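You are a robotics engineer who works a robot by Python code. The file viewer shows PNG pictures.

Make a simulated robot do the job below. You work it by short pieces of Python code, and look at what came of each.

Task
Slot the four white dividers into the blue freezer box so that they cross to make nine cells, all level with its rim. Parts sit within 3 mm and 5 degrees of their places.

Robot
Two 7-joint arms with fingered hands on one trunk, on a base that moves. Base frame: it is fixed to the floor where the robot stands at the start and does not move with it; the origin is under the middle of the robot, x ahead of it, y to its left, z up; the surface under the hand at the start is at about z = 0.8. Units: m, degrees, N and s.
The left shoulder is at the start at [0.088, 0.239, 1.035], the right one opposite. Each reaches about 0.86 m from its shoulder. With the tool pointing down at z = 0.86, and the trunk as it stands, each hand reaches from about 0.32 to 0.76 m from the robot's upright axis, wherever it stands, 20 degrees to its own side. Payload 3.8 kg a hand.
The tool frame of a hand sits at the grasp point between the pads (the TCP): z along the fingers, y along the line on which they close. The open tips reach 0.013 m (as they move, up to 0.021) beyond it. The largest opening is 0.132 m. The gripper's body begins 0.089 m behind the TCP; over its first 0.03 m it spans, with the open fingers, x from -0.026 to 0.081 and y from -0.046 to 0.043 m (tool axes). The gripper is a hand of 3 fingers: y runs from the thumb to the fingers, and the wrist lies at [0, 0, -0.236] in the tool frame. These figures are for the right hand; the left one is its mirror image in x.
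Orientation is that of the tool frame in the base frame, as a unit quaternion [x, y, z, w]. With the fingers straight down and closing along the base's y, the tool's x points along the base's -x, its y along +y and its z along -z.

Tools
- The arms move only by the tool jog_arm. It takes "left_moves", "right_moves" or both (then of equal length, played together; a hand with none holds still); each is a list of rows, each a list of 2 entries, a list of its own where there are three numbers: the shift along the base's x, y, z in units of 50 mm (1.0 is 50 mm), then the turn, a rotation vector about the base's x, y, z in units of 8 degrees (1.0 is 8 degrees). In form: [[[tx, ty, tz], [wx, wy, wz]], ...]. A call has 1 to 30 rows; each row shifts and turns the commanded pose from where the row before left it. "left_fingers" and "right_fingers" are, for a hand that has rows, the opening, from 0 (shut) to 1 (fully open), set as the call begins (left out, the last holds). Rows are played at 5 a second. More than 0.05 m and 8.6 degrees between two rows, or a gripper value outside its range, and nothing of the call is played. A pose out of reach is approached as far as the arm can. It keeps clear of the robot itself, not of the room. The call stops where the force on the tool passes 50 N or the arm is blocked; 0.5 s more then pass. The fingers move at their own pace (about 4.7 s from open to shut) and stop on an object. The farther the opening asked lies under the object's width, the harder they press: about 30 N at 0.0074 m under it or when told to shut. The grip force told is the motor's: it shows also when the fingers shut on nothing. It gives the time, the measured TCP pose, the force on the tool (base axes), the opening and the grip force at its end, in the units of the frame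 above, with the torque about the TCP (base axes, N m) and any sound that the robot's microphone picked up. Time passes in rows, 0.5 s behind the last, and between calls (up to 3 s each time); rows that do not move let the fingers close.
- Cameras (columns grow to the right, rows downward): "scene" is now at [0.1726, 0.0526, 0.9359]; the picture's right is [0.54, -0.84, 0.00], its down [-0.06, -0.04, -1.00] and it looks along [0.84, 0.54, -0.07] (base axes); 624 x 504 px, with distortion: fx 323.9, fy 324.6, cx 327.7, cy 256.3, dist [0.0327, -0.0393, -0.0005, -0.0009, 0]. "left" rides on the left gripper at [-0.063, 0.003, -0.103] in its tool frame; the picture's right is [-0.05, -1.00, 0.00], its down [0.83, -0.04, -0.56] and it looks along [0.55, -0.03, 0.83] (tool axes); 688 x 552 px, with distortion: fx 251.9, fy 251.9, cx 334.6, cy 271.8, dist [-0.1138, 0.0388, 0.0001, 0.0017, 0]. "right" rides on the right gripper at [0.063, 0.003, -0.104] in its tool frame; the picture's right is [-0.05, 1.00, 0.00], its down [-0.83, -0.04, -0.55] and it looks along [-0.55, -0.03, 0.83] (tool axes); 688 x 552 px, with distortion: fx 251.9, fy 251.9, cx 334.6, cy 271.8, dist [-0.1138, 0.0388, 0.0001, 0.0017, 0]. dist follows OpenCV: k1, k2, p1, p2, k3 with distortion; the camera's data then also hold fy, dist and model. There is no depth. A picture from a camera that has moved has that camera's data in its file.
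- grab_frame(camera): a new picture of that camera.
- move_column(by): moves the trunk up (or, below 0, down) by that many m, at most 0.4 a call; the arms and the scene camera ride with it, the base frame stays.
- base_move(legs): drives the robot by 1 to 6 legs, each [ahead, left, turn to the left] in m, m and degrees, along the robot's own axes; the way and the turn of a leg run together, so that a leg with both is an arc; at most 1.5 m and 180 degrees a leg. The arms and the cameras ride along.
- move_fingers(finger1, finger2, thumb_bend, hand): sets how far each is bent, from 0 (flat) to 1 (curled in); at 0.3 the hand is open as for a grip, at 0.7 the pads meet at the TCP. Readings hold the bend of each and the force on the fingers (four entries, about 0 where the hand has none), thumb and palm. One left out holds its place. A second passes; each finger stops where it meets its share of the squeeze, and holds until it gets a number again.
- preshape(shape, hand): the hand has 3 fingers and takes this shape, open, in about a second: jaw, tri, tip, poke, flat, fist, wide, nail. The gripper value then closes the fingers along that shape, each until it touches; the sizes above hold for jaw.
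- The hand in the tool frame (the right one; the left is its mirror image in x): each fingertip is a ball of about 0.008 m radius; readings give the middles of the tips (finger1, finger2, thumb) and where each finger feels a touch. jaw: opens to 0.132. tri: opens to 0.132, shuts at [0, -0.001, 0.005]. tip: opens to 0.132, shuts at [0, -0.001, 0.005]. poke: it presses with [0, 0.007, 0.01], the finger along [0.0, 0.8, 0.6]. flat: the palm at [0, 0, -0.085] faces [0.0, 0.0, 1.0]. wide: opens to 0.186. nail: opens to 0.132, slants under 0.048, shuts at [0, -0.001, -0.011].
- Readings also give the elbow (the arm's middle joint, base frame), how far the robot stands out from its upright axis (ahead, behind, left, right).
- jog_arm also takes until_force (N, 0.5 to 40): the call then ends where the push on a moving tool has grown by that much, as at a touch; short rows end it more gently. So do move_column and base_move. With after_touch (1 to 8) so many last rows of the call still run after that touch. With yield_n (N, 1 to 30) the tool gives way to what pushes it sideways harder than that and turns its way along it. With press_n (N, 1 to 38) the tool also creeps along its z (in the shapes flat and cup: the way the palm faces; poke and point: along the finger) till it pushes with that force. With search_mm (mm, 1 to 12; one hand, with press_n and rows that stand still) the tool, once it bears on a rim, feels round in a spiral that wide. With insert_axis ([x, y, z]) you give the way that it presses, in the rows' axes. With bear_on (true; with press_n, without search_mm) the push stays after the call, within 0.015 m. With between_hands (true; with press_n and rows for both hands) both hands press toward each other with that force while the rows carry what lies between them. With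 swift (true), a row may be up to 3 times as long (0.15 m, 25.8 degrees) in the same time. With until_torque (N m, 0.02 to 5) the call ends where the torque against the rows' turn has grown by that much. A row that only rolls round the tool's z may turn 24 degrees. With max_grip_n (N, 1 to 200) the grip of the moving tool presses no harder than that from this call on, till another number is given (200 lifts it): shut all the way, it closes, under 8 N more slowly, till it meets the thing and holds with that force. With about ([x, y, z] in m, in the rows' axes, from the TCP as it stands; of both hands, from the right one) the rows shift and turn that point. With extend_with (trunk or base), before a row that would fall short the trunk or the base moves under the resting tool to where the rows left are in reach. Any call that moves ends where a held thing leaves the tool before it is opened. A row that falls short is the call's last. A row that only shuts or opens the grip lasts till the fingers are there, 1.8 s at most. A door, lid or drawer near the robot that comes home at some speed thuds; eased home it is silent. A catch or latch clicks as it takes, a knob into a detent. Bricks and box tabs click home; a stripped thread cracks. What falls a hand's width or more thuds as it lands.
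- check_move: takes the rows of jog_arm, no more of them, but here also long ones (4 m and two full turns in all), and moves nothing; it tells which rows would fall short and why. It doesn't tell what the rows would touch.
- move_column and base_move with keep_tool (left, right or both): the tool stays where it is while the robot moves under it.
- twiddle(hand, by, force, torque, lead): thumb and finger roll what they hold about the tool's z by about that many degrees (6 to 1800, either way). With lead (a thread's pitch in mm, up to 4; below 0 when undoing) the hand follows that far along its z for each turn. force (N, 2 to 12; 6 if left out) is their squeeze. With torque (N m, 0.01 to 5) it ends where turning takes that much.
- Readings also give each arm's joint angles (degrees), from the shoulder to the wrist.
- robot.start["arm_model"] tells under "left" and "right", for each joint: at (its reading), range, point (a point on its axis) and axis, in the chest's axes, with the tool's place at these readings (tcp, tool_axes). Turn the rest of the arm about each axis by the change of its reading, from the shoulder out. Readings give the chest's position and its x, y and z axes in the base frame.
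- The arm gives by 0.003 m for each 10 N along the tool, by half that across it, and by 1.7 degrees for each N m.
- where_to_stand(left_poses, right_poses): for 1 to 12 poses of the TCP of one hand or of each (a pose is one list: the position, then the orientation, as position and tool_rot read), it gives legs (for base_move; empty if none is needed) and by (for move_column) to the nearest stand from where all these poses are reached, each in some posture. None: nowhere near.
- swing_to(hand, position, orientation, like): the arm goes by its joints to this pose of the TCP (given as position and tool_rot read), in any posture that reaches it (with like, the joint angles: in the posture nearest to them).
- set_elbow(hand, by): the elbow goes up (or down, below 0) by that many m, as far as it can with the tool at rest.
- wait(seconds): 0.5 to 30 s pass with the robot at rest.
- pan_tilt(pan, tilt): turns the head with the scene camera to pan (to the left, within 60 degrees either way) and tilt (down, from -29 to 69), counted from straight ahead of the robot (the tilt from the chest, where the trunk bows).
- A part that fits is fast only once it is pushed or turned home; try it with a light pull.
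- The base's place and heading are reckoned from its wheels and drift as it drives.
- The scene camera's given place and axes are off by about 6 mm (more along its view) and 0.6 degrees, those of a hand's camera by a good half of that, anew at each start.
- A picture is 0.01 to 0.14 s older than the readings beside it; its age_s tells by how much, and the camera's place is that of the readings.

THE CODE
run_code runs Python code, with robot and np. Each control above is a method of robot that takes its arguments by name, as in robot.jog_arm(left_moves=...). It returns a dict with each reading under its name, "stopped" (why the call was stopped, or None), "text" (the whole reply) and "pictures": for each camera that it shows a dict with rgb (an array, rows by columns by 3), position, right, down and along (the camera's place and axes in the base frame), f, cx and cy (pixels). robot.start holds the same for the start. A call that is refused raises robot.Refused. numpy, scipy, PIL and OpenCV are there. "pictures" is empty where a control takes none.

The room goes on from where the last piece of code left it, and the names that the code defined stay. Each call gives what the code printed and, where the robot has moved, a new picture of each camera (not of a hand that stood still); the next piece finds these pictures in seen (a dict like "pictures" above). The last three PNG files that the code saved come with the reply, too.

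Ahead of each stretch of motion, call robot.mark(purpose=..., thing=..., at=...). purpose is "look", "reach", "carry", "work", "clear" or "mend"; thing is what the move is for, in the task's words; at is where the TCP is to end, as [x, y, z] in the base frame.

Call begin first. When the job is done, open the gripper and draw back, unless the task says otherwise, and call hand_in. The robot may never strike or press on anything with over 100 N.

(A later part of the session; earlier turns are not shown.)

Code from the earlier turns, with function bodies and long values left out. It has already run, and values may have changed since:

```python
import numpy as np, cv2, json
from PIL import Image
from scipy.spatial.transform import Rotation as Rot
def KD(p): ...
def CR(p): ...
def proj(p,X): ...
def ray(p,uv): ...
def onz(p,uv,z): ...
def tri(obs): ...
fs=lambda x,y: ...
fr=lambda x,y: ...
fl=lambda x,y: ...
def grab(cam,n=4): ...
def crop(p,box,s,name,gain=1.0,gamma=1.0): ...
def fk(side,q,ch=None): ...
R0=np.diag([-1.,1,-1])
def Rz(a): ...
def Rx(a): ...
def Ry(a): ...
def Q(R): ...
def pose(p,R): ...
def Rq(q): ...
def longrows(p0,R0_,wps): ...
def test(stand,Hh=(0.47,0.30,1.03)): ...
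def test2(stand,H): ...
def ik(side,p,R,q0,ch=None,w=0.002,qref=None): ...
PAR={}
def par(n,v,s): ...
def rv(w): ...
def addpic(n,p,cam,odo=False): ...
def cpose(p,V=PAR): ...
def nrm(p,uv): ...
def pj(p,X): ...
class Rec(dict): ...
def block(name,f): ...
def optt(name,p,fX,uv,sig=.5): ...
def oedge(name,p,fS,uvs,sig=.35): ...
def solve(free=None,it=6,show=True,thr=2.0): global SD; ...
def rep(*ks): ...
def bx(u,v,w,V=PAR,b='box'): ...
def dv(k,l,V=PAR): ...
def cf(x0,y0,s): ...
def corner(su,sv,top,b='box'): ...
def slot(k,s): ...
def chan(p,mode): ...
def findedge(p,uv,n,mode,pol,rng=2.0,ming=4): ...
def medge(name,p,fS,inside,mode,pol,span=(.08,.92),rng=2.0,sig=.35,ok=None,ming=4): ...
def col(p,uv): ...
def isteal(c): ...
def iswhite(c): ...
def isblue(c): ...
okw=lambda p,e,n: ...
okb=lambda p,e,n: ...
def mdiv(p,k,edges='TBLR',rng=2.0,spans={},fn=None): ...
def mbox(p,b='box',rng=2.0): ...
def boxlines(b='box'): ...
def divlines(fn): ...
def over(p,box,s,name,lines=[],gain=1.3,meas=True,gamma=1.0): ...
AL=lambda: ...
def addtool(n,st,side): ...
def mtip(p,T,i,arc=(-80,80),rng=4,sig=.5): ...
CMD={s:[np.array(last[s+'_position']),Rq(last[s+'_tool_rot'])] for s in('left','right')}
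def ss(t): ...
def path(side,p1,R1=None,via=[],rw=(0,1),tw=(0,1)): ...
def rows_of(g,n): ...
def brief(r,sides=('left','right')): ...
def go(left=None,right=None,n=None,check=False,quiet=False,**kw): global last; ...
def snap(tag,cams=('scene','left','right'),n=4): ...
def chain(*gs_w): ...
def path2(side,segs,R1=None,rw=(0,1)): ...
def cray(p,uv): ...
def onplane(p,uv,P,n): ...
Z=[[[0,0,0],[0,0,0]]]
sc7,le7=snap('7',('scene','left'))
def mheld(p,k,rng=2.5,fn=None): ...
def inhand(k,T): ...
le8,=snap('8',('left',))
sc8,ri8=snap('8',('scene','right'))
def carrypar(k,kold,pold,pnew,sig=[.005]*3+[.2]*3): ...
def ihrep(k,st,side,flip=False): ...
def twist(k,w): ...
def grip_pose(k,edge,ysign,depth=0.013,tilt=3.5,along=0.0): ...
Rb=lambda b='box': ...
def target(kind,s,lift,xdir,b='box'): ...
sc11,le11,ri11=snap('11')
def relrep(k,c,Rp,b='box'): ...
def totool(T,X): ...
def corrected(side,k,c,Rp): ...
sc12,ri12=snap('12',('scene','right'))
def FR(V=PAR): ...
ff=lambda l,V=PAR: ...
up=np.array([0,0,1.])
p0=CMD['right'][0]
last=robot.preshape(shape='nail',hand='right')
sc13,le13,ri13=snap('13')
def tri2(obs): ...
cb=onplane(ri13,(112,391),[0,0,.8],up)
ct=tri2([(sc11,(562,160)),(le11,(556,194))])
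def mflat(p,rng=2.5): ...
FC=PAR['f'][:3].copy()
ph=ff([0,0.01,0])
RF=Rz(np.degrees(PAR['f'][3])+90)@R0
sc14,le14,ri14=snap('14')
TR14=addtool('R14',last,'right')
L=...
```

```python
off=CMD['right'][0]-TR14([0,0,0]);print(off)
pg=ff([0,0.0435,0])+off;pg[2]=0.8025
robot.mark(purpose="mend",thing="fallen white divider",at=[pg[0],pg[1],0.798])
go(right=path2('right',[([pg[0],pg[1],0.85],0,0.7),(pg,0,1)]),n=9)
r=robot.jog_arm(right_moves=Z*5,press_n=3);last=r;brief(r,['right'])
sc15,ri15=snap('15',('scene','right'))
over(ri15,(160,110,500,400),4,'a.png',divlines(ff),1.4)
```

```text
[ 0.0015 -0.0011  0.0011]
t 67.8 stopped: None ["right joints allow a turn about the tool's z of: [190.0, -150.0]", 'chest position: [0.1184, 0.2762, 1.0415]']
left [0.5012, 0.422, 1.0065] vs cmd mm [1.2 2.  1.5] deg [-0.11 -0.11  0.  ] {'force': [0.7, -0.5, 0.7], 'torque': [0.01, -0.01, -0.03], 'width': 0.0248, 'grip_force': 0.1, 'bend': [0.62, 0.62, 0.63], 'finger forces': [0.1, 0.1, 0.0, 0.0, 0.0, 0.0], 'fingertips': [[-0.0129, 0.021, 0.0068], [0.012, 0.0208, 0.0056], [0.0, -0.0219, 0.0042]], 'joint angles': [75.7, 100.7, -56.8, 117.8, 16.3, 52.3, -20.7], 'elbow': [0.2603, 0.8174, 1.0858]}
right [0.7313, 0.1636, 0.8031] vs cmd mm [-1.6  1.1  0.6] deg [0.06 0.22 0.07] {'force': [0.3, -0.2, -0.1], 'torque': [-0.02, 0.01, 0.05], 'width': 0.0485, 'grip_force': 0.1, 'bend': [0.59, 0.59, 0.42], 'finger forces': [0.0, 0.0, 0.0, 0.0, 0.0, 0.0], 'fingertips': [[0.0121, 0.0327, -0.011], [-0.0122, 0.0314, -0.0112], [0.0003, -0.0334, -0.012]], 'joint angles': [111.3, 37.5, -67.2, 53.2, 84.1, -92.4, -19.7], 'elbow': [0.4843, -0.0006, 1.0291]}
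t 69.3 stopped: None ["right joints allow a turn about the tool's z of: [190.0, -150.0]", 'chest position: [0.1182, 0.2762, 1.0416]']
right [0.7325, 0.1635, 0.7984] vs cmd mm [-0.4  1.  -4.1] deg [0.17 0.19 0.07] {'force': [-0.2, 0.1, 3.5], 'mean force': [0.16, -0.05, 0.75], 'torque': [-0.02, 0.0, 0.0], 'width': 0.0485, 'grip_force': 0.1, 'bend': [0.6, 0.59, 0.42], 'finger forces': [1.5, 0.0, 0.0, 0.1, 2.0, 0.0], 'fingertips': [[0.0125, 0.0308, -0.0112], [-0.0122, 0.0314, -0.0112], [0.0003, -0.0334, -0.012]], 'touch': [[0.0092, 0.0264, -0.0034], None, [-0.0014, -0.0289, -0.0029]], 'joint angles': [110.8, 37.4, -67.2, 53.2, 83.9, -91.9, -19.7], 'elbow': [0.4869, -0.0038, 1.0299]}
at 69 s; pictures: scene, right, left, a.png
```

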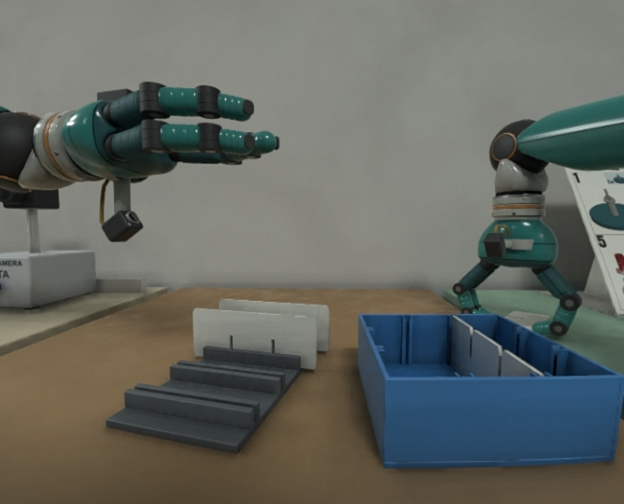

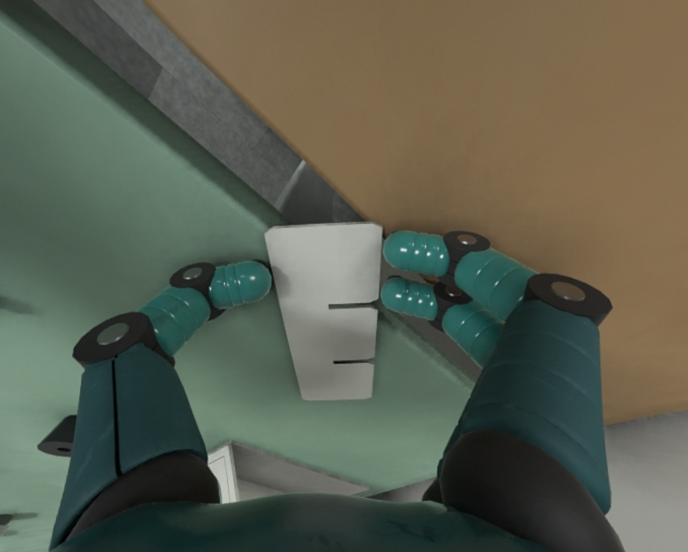

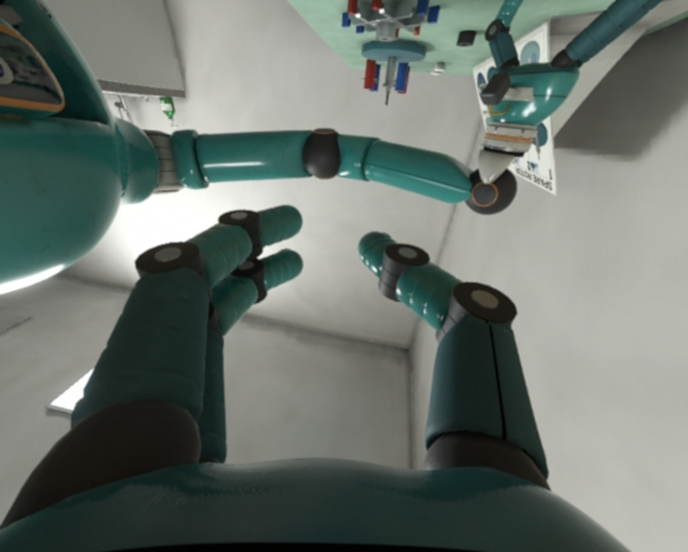

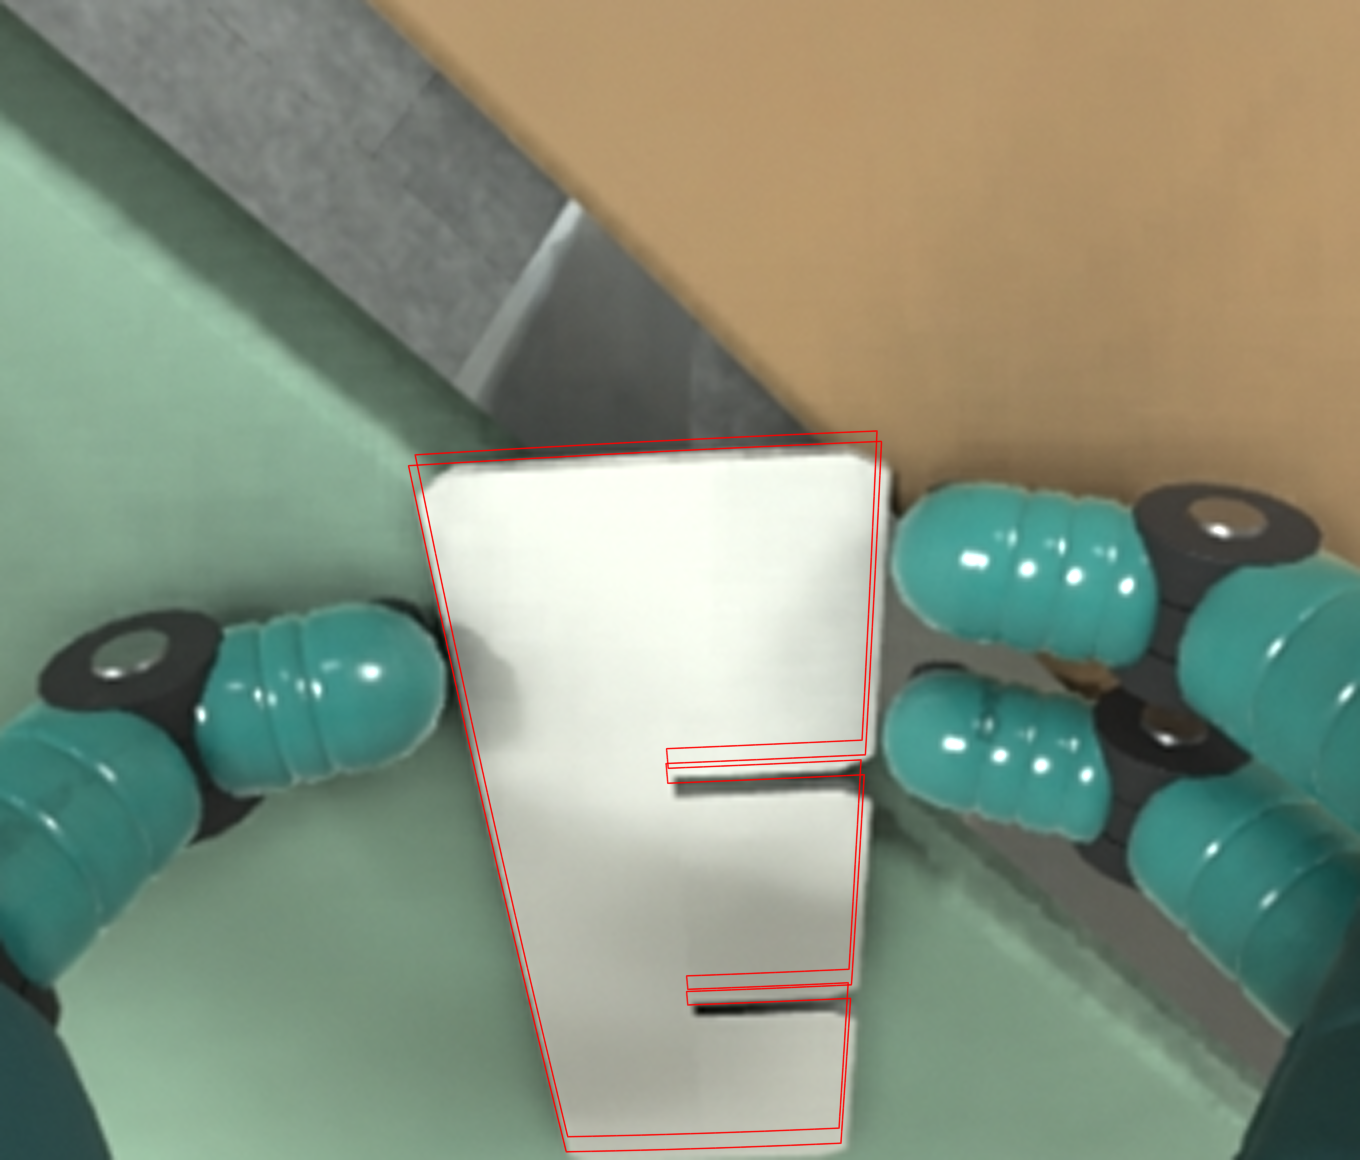

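```python
r=robot.jog_arm(right_moves=Z*3,right_fingers=0.0,max_grip_n=5,press_n=3);last=r;brief(r,['right'])
sc16,ri16=snap('16',('scene','right'))
CMD['right'][0][2]=r['right_position'][2]-0.001
if r['right_width']>0.025:
    go(right=path('right',CMD['right'][0]+[0,0,0.012]),n=4)
    sc17,ri17=snap('17',('scene','right'))
    Image.fromarray(np.hstack([crop(p,(220,200,440,420),4,None,1.3) for p in(ri16,ri17)])).save('a.png')
    Image.fromarray(np.vstack([crop(p,(450,270,590,345),8,None,1.6) for p in(sc16,sc17)])).save('b.png')
```

```text
t 70.5 stopped: None ["right joints allow a turn about the tool's z of: [190.0, -150.0]", 'chest position: [0.1182, 0.2762, 1.0415]']
right [0.7324, 0.1636, 0.7988] vs cmd mm [-0.5  1.1 -3.7] deg [0.17 0.19 0.07] {'force': [0.3, -0.6, 2.4], 'mean force': [-0.6, -0.77, 2.91], 'torque': [0.04, 0.0, -0.06], 'width': 0.0411, 'grip_force': 4.9, 'bend': [0.62, 0.62, 0.44], 'finger forces': [2.3, 2.1, 0.0, 0.0, 4.4, 0.0], 'fingertips': [[0.0119, 0.028, -0.0105], [-0.0124, 0.0275, -0.0113], [0.0002, -0.0305, -0.0117]], 'touch': [[0.0104, 0.0242, -0.0039], [-0.0122, 0.0237, -0.0045], [0.0002, -0.0248, -0.0039]], 'joint angles': [110.8, 37.4, -67.2, 53.3, 83.9, -92.0, -19.7], 'elbow': [0.4869, -0.0038, 1.0299]}
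t 71.6 stopped: None ["right joints allow a turn about the tool's z of: [190.0, -150.0]", 'chest position: [0.1184, 0.2762, 1.0415]']
left [0.5012, 0.422, 1.0066] vs cmd mm [1.2 2.  1.6] deg [-0.06 -0.06 -0.06] {'force': [0.3, 0.5, 0.9], 'torque': [-0.01, 0.01, -0.02], 'width': 0.0248, 'grip_force': 0.0, 'bend': [0.62, 0.62, 0.63], 'finger forces': [0.1, 0.0, 0.0, 0.0, 0.1, 0.0], 'fingertips': [[-0.0129, 0.021, 0.0068], [0.012, 0.0208, 0.0056], [0.0, -0.0219, 0.0042]], 'joint angles': [75.7, 100.7, -56.8, 117.8, 16.3, 52.3, -20.7], 'elbow': [0.2603, 0.8174, 1.0858]}
right [0.7319, 0.1635, 0.8081] vs cmd mm [-1.   1.  -1.7] deg [0.17 0.19 0.07] {'force': [-0.3, 0.8, -0.2], 'torque': [0.01, 0.0, 0.03], 'width': 0.0409, 'grip_force': 5.3, 'bend': [0.62, 0.62, 0.45], 'finger forces': [1.8, 1.8, 0.0, 0.1, 3.5, 0.1], 'fingertips': [[0.0119, 0.028, -0.0105], [-0.0124, 0.0275, -0.0113], [0.0002, -0.0305, -0.0117]], 'touch': [[0.0124, 0.0242, -0.0031], [-0.011, 0.0241, -0.0024], [0.0003, -0.0242, -0.0036]], 'joint angles': [111.6, 37.7, -66.8, 53.5, 84.1, -93.0, -19.5], 'elbow': [0.485, -0.0031, 1.0326]}
at 72 s; pictures: scene, right, left, a.png, b.png
```

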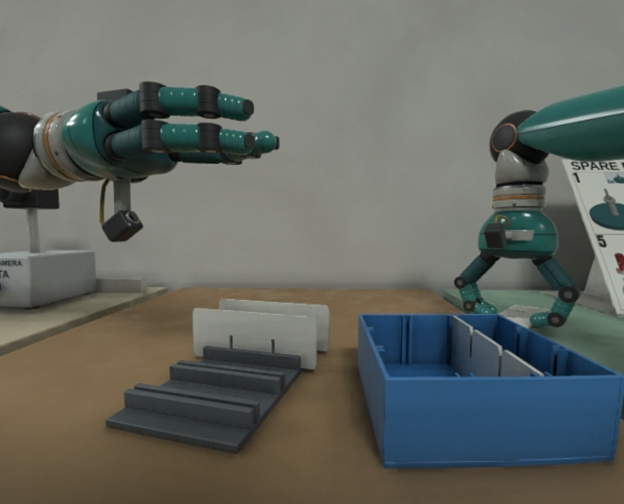

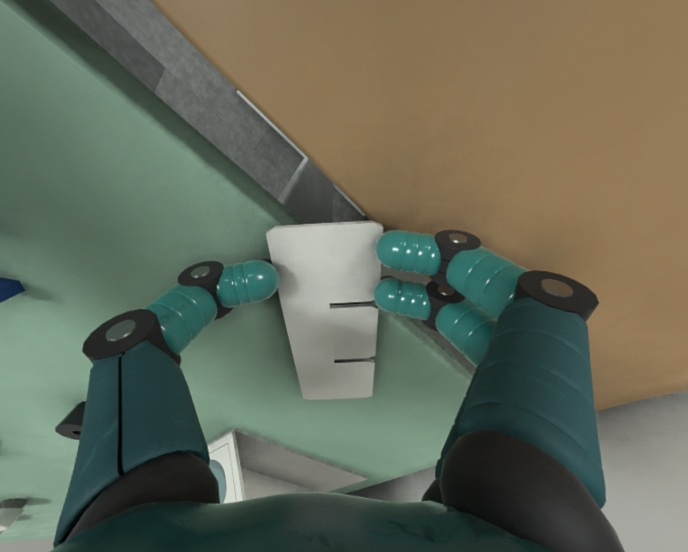

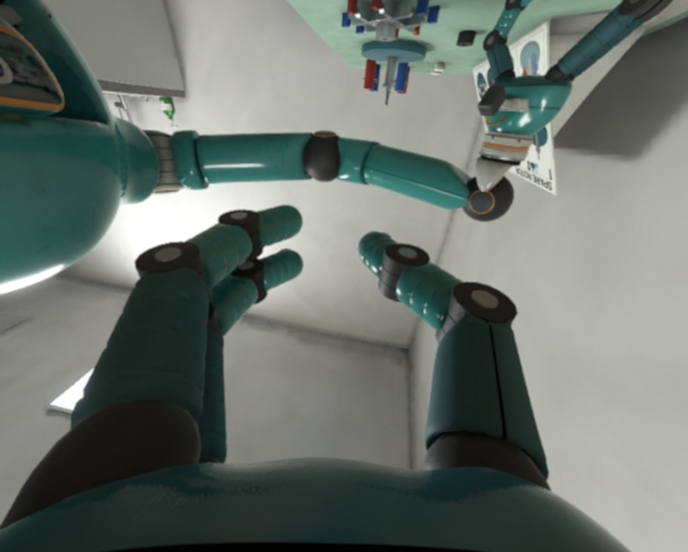

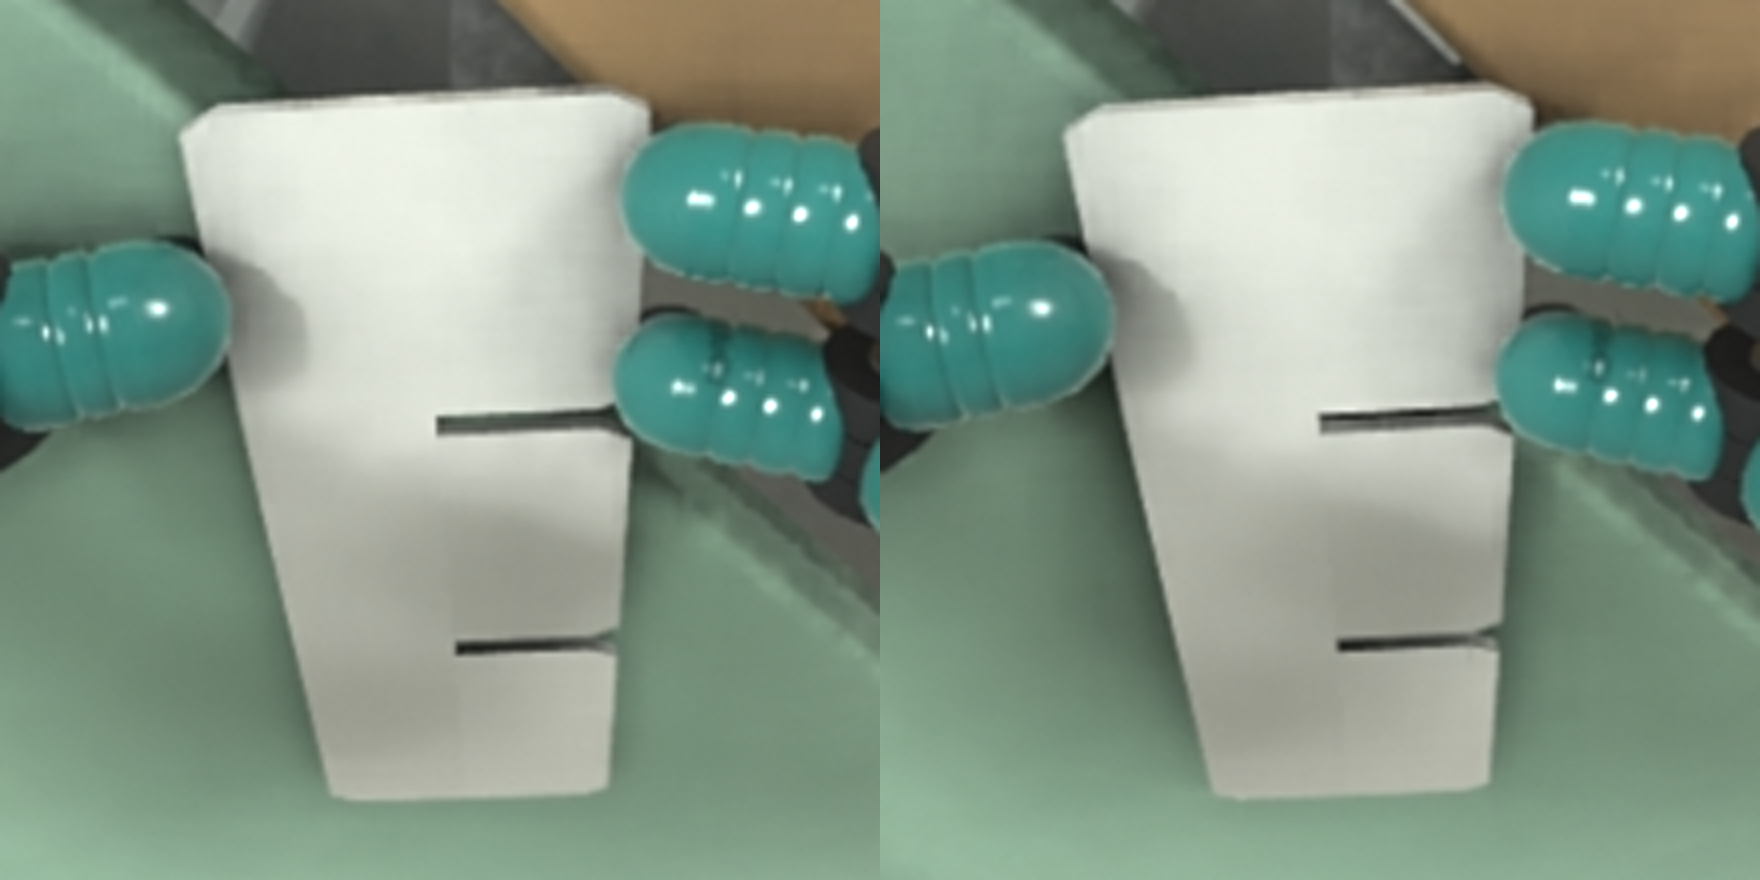

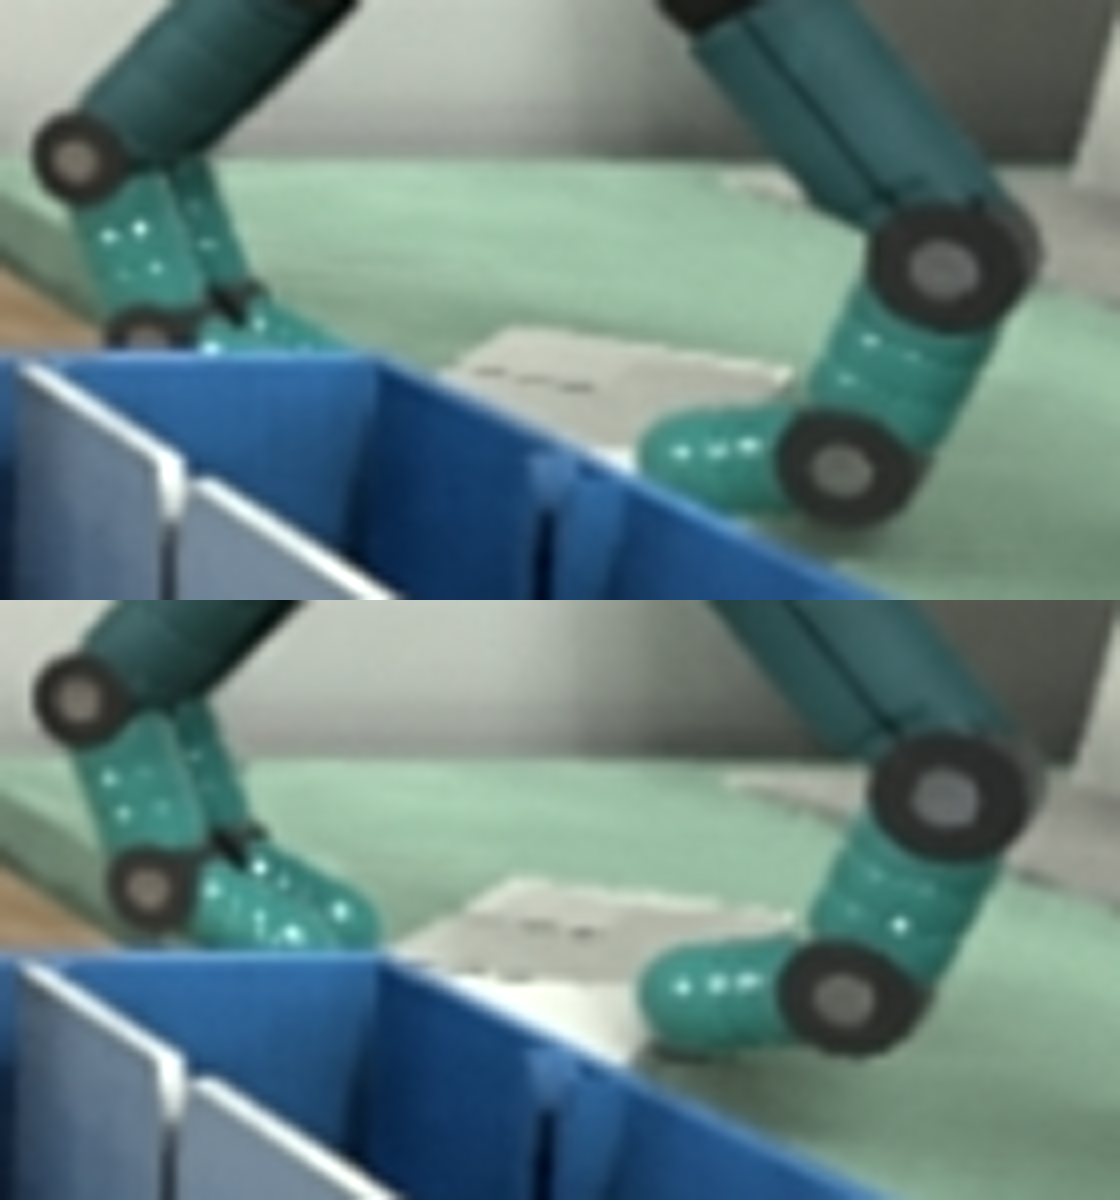

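```python
PC=np.array([0.66,0.31,0.94]);RR2=Rx(20)@R0
pR2=PC+RR2@[0.0435,0,0.003]
RLT=Rx(20)@np.array([[-1,0,0],[0,0,-1],[0,-1,0.]]).T   # columns x,y,z
print(RLT)
pLw=PC-RLT[:,2]*0.11
p0=CMD['right'][0]
robot.mark(purpose="mend",thing="fallen white divider",at=pR2.tolist())
gr=path('right',pR2,RR2,via=[p0+[0,0.03,0.05],[0.69,0.29,0.92]],rw=(0.1,1))
gl=path('left',pLw,RLT)
go(right=gr,left=gl,n=27,left_fingers=0.17)
sc18,le18,ri18=snap('18')
```

```text
[[-1.      0.      0.    ]
 [ 0.      0.342  -0.9397]
 [ 0.     -0.9397 -0.342 ]]
t 77.3 stopped: None ["left joints allow a turn about the tool's z of: [110.0, -290.0]", "right joints allow a turn about the tool's z of: [190.0, -150.0]", 'chest position: [0.1183, 0.2761, 1.0416]']
left [0.6595, 0.4146, 0.9785] vs cmd mm [-0.5  1.2  0.9] deg [-0.05 -0.07 -0.09] {'force': [-0.5, 0.0, 0.2], 'torque': [0.0, 0.05, 0.01], 'width': 0.0212, 'grip_force': 0.1, 'bend': [0.63, 0.63, 0.64], 'finger forces': [0.0, 0.0, 0.1, 0.0, 0.0, 0.0], 'fingertips': [[-0.0116, 0.0188, 0.0052], [0.0116, 0.0195, 0.0061], [0.0007, -0.0192, 0.0041]], 'joint angles': [91.1, 72.7, -49.4, 80.0, -30.1, 67.0, -72.6], 'elbow': [0.3864, 0.748, 1.0247]}
right [0.6159, 0.311, 0.9347] vs cmd mm [-0.6 -0.  -2.5] deg [ 0.15  0.15 -0.21] {'force': [0.4, 0.9, 0.1], 'torque': [-0.01, 0.01, 0.01], 'width': 0.0403, 'grip_force': 5.1, 'bend': [0.62, 0.62, 0.45], 'finger forces': [2.9, 1.3, 0.0, 0.0, 4.3, 0.0], 'fingertips': [[0.0119, 0.028, -0.0105], [-0.0124, 0.0275, -0.0113], [0.0002, -0.0305, -0.0117]], 'touch': [[0.0108, 0.025, -0.004], [-0.0129, 0.0238, -0.0027], [0.0013, -0.024, -0.0039]], 'joint angles': [113.9, 40.5, -53.4, 83.9, 95.0, -91.4, -20.5], 'elbow': [0.4826, -0.0176, 1.0564]}
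at 77 s; pictures: scene, right, left
```

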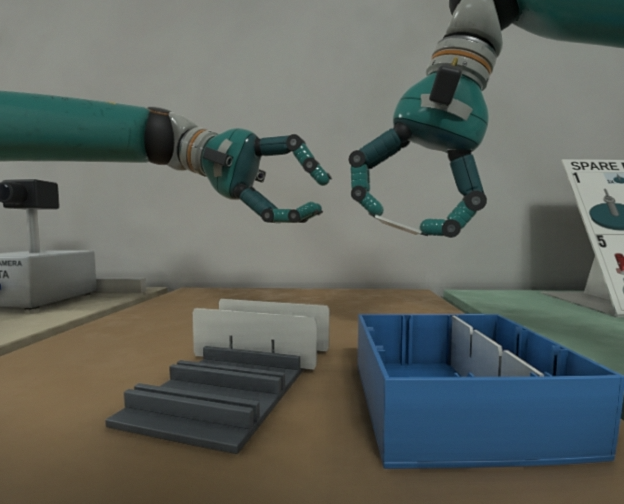

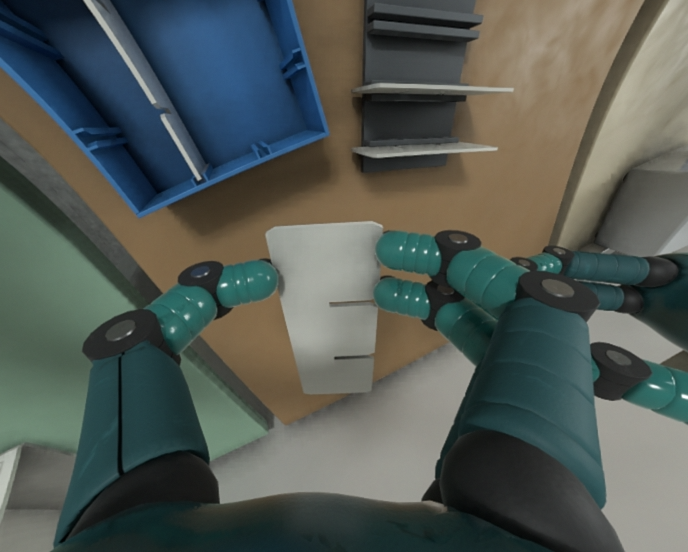

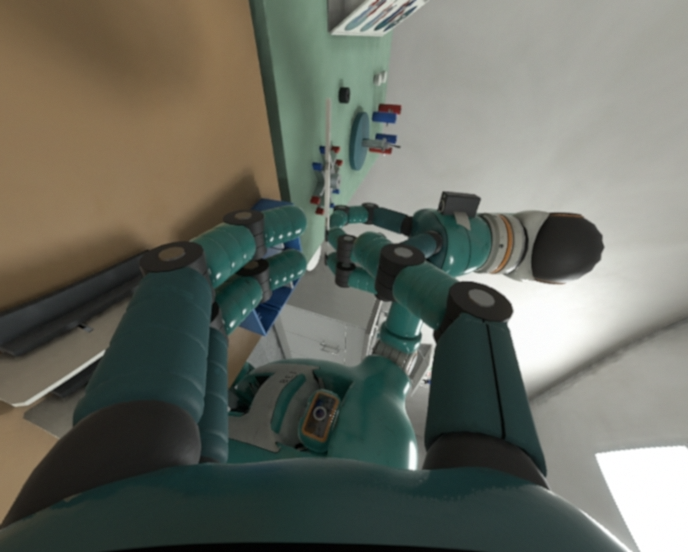

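```python
Rp0=Rx(20)@np.array([[0,0,1],[-1,0,0],[0,-1,0.]]).T
par('h18',np.r_[PC+[0.001,0,-0.004],Rot.from_matrix(Rp0@rv(np.radians([0,0,2.]))).as_rotvec()],[.004]*3+[.1]*3)
print(dv('h18',[0,-.064,0]),dv('h18',[0,.064,0]))
for rng in(6,3,2):
    mbox(sc18,'box2',min(rng,3));mbox(ri18,'box2',min(rng,3))
    for kk in('d2','d3'): mdiv(ri18,kk,'T',min(rng,3));mdiv(sc18,kk,'L' if kk=='d2' else 'TR')
    mdiv(ri18,'h18','TBLR',rng)
    if rng<4: mheld(le18,'h18',rng)
    solve(free=['h18','n_sc18','n_ri18','n_le18'],it=4)
ihrep('h18',last,'left');ihrep('h18',last,'right');rep('h18','n_ri18','n_le18')
LL=divlines(lambda l:dv('h18',l))
over(ri18,(220,200,440,420),5,'a.png',LL);over(le18,(280,80,400,300),6,'b.png',LL);over(sc18,(290,130,500,250),7,'c.png',LL,1.6)
```

```text
[0.725  0.3092 0.9381] [0.597  0.3108 0.9339]
bad: [('sc18:box2o2', 2.5)]
bad: [('sc18:box2o2', 2.4), ('ri18:h18L', 2.0), ('ri18:h18R', 2.8)]
bad: [('sc18:box2o2', 2.2), ('ri18:h18R', 2.5), ('le18:h18s-1', 2.6)]
h18 in hand mm [ -1.5   3.7 112.2] rot about tool xyz deg [-1.91 -0.09 -1.63]
h18 in hand mm [-44.9   0.4  -2.2] rot about tool xyz deg [-1.71  1.47 -0.27]
h18 [ 0.6608  0.3104  0.9367  1.5005 -1.4608  0.9879] +- [0.0002 0.0002 0.0003 0.0044 0.0038 0.0048]
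n_ri18 [ 0.0007  0.0002 -0.0006  0.0002 -0.0004 -0.0011] +- [0.0002 0.0002 0.0002 0.0009 0.001  0.0006]
n_le18 [ 0.     -0.0003  0.0006 -0.0009  0.0003  0.0001] +- [0.0005 0.0005 0.0004 0.001  0.001  0.001 ]
at 77 s; pictures: a.png, b.png, c.png
```

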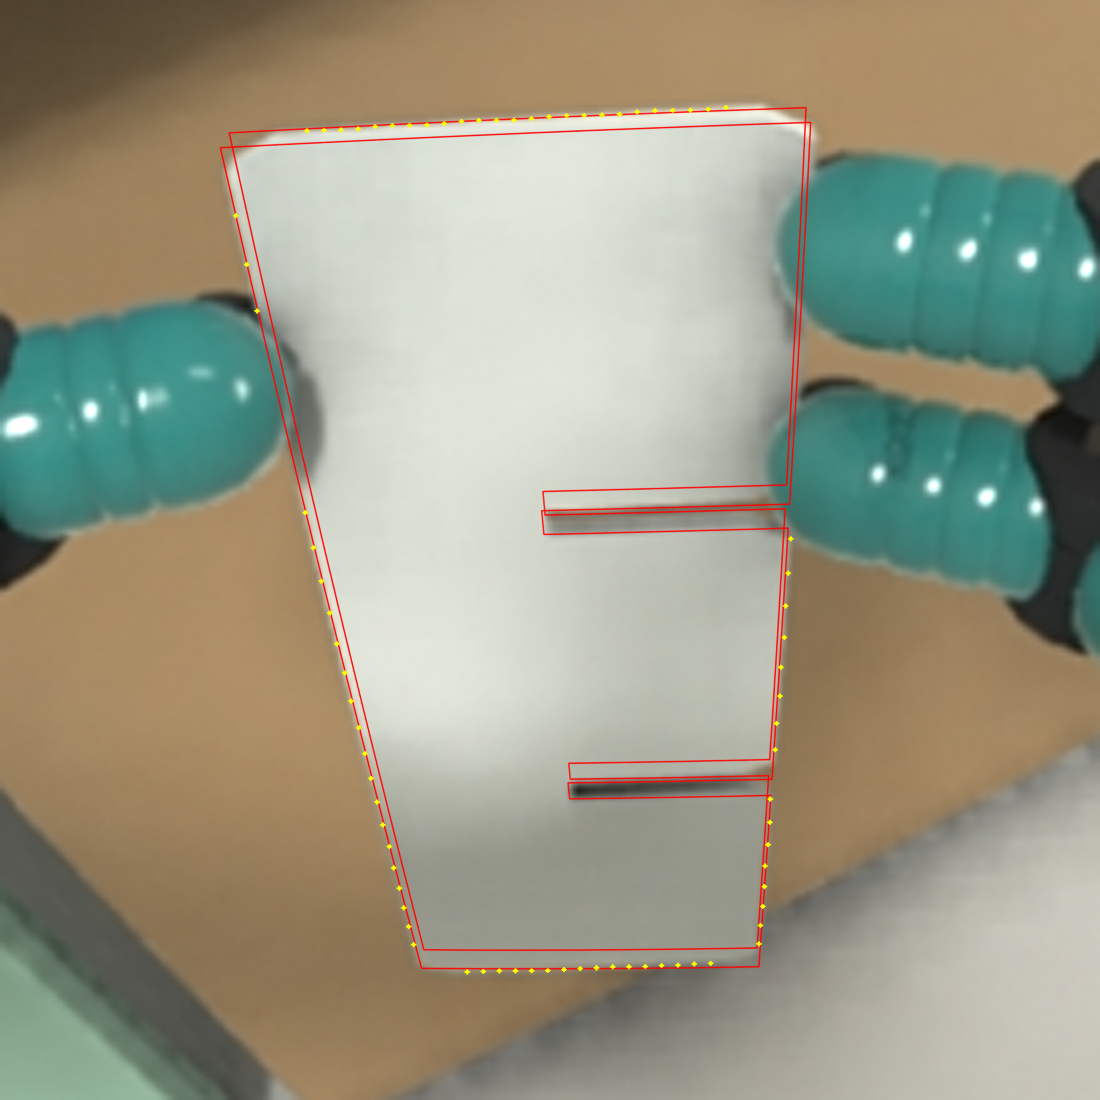

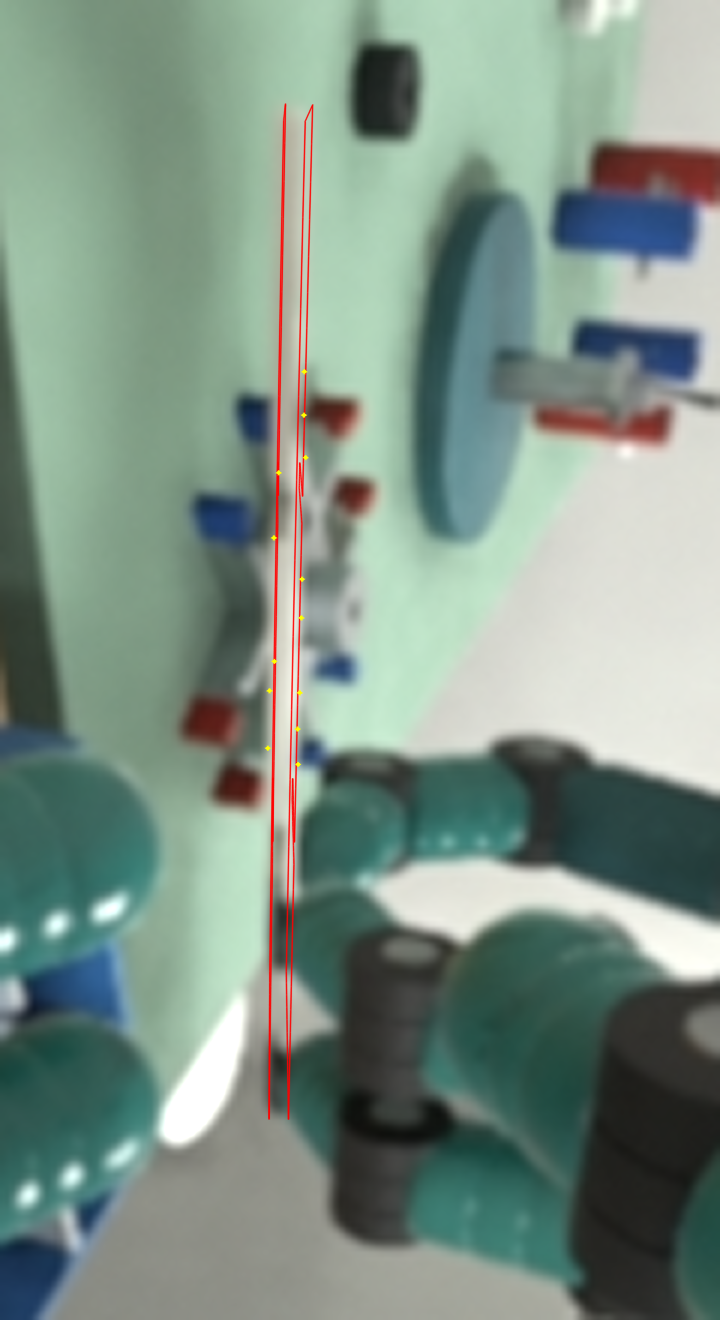

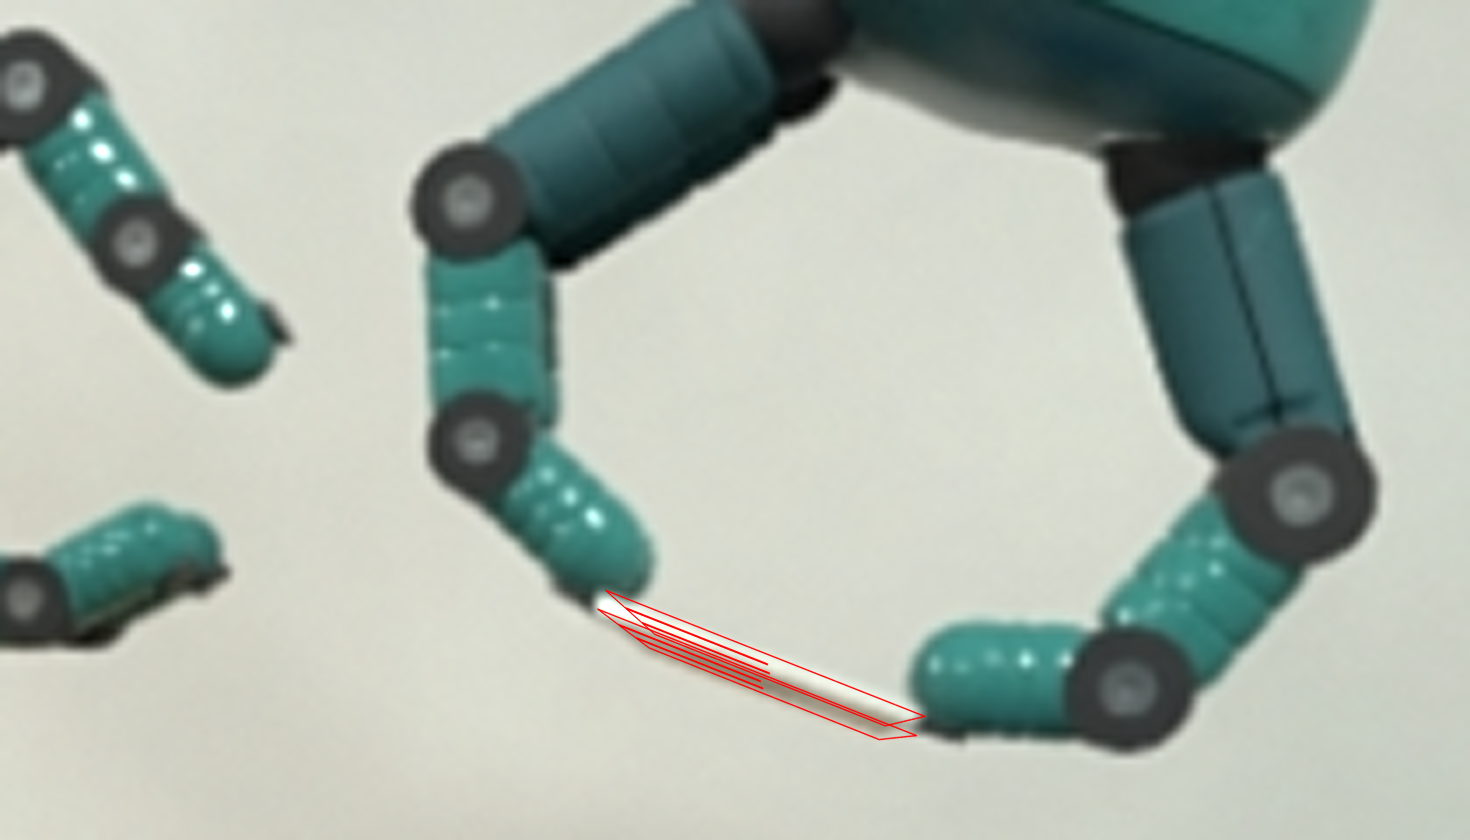

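```python
pL,RLg=grip_pose('h18','slot',-1,depth=0.013,tilt=2.5);RLg=RLg@Rz(2.0)
off=CMD['left'][0]-np.array(last['left_position']);print(pL,off,np.degrees(Rot.from_matrix(RLg@RLT.T).as_rotvec()))
robot.mark(purpose="mend",thing="fallen white divider (left hand takes its slotted edge)",at=pL.tolist())
go(left=path('left',pL+off*0.8,RLg,rw=(0,0.7)),n=10,left_fingers=0.13)
sc19,le19,ri19=snap('19')
TL19=addtool('L19',last,'left');print(totool(TL19,dv('h18',[0,0,-.011])))
over(le19,(240,80,440,380),4,'a.png',LL);over(sc19,(320,150,470,270),8,'b.png',LL,1.6)
```

```text
[0.6608 0.3254 0.9427] [ 0.0005 -0.0012 -0.0009] [ 4.3613 -0.4054 -0.2379]
t 79.6 stopped: None ["left joints allow a turn about the tool's z of: [120.0, -290.0]", 'chest position: [0.1184, 0.2761, 1.0415]']
left [0.6626, 0.3239, 0.9426] vs cmd mm [ 1.4 -0.6  0.6] deg [-0.12 -0.14  0.05] {'force': [1.1, 0.0, -0.2], 'torque': [0.01, -0.04, -0.02], 'width': 0.0186, 'grip_force': 0.0, 'bend': [0.65, 0.65, 0.64], 'finger forces': [0.0, 0.1, 0.1, 0.0, 0.0, 0.1], 'fingertips': [[-0.0113, 0.0154, 0.0052], [0.0118, 0.0166, 0.0051], [0.0003, -0.0182, 0.0039]], 'joint angles': [96.4, 64.8, -57.0, 84.3, -38.4, 56.0, -66.4], 'elbow': [0.4168, 0.7136, 1.0184]}
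right [0.6159, 0.3111, 0.9347] vs cmd mm [-0.6  0.1 -2.5] deg [ 0.15  0.17 -0.32] {'force': [-0.1, -0.3, -0.3], 'torque': [0.01, -0.02, -0.02], 'width': 0.0403, 'grip_force': 4.9, 'bend': [0.62, 0.62, 0.45], 'finger forces': [3.1, 1.3, 0.0, 0.0, 4.3, 0.1], 'fingertips': [[0.0119, 0.028, -0.0105], [-0.0124, 0.0275, -0.0113], [0.0002, -0.0305, -0.0117]], 'touch': [[0.0111, 0.0238, -0.0032], [-0.0131, 0.0232, -0.0029], [0.0009, -0.0237, -0.0031]], 'joint angles': [113.9, 40.5, -53.4, 83.9, 95.0, -91.4, -20.5], 'elbow': [0.4826, -0.0176, 1.0564]}
[0.0018 0.0002 0.0037]
at 80 s; pictures: scene, left, a.png, b.png
```

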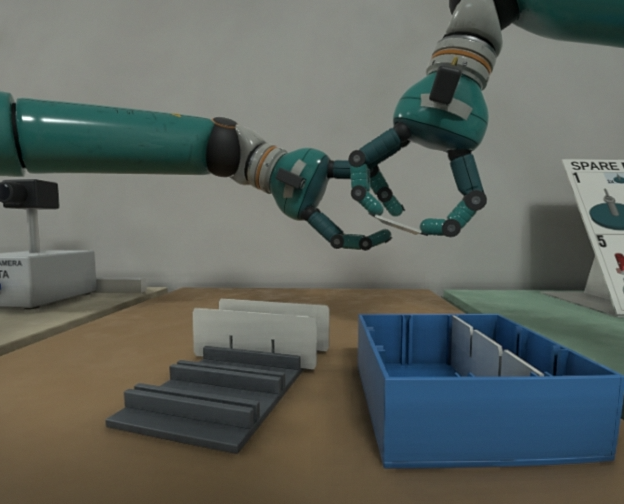

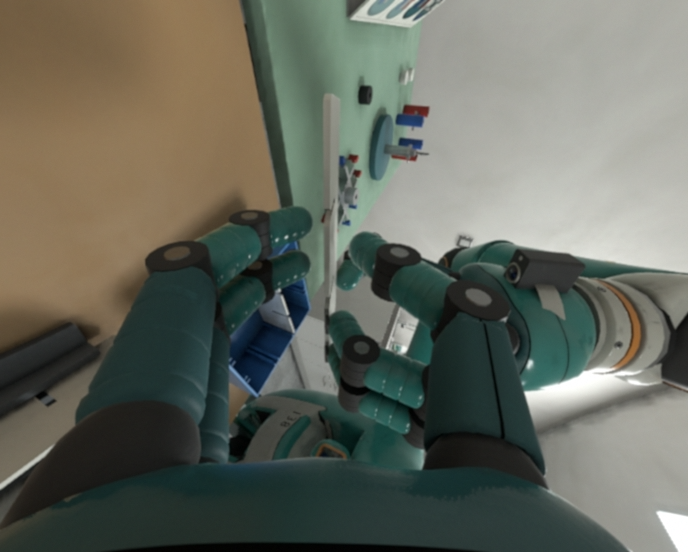

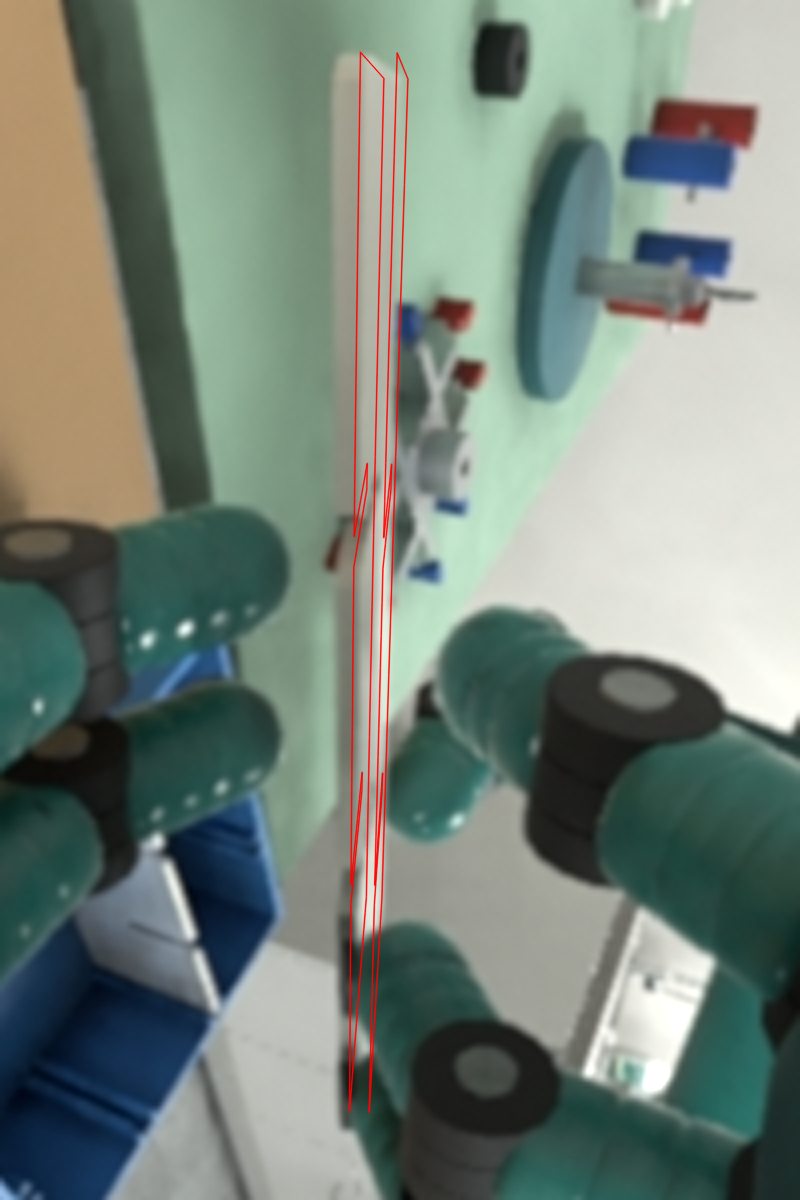

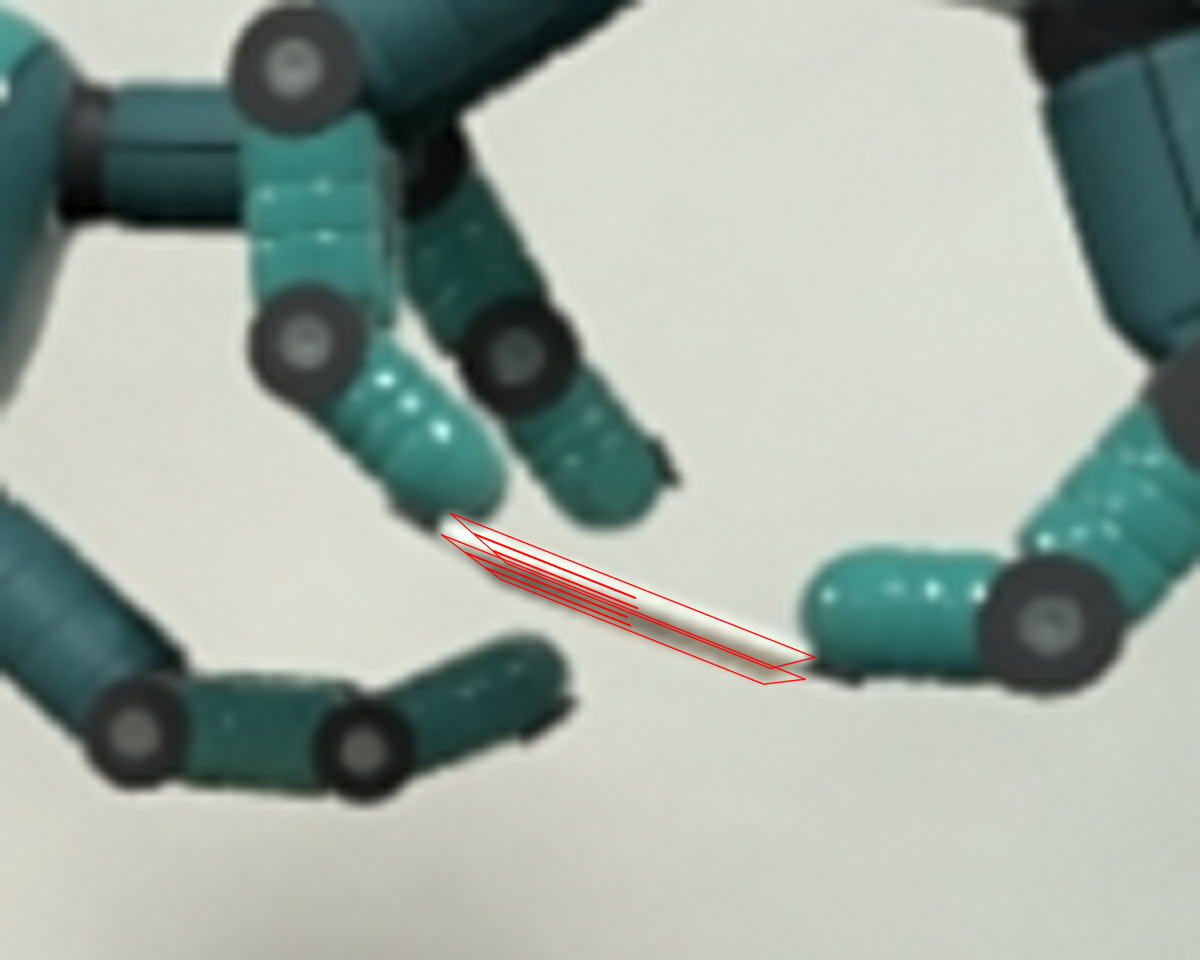

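```python
r=robot.jog_arm(left_moves=Z*2,left_fingers=0.0,max_grip_n=5);last=r;brief(r)
```

```text
t 81.1 stopped: None ["left joints allow a turn about the tool's z of: [120.0, -290.0]", 'chest position: [0.1184, 0.2761, 1.0415]']
left [0.6625, 0.3242, 0.9425] vs cmd mm [ 1.3 -0.3  0.5] deg [-0.12 -0.14  0.05] {'force': [0.9, 0.3, 0.6], 'mean force': [-0.12, -0.1, 0.0], 'torque': [0.0, -0.02, -0.01], 'width': 0.0, 'grip_force': 4.8, 'bend': [0.7, 0.7, 0.7], 'finger forces': [2.1, 2.2, 0.0, 0.0, 4.1, 0.1], 'fingertips': [[-0.012, 0.0085, 0.005], [0.0124, 0.0068, 0.0055], [0.0004, -0.0095, 0.0034]], 'touch': [[-0.0123, 0.0003, 0.0054], [0.0111, -0.0002, 0.0059], [-0.0003, -0.0019, 0.0052]], 'joint angles': [96.4, 64.8, -57.0, 84.4, -38.4, 56.0, -66.4], 'elbow': [0.4168, 0.7136, 1.0184]}
right [0.6159, 0.311, 0.9348] vs cmd mm [-0.6 -0.  -2.4] deg [ 0.15  0.17 -0.32] {'force': [-0.4, 0.2, -0.9], 'mean force': [0.16, -0.22, 0.04], 'torque': [0.01, 0.02, -0.05], 'width': 0.0401, 'grip_force': 5.0, 'bend': [0.62, 0.62, 0.45], 'finger forces': [3.0, 1.5, 0.0, 0.1, 4.5, 0.0], 'fingertips': [[0.0119, 0.028, -0.0105], [-0.0124, 0.0275, -0.0113], [0.0002, -0.0305, -0.0117]], 'touch': [[0.0111, 0.0239, -0.0023], [-0.0118, 0.0238, -0.0025], [0.0004, -0.0241, -0.0026]], 'joint angles': [113.9, 40.6, -53.4, 83.9, 95.0, -91.4, -20.4], 'elbow': [0.4826, -0.0176, 1.0564]}
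at 81 s; pictures: scene, left
```

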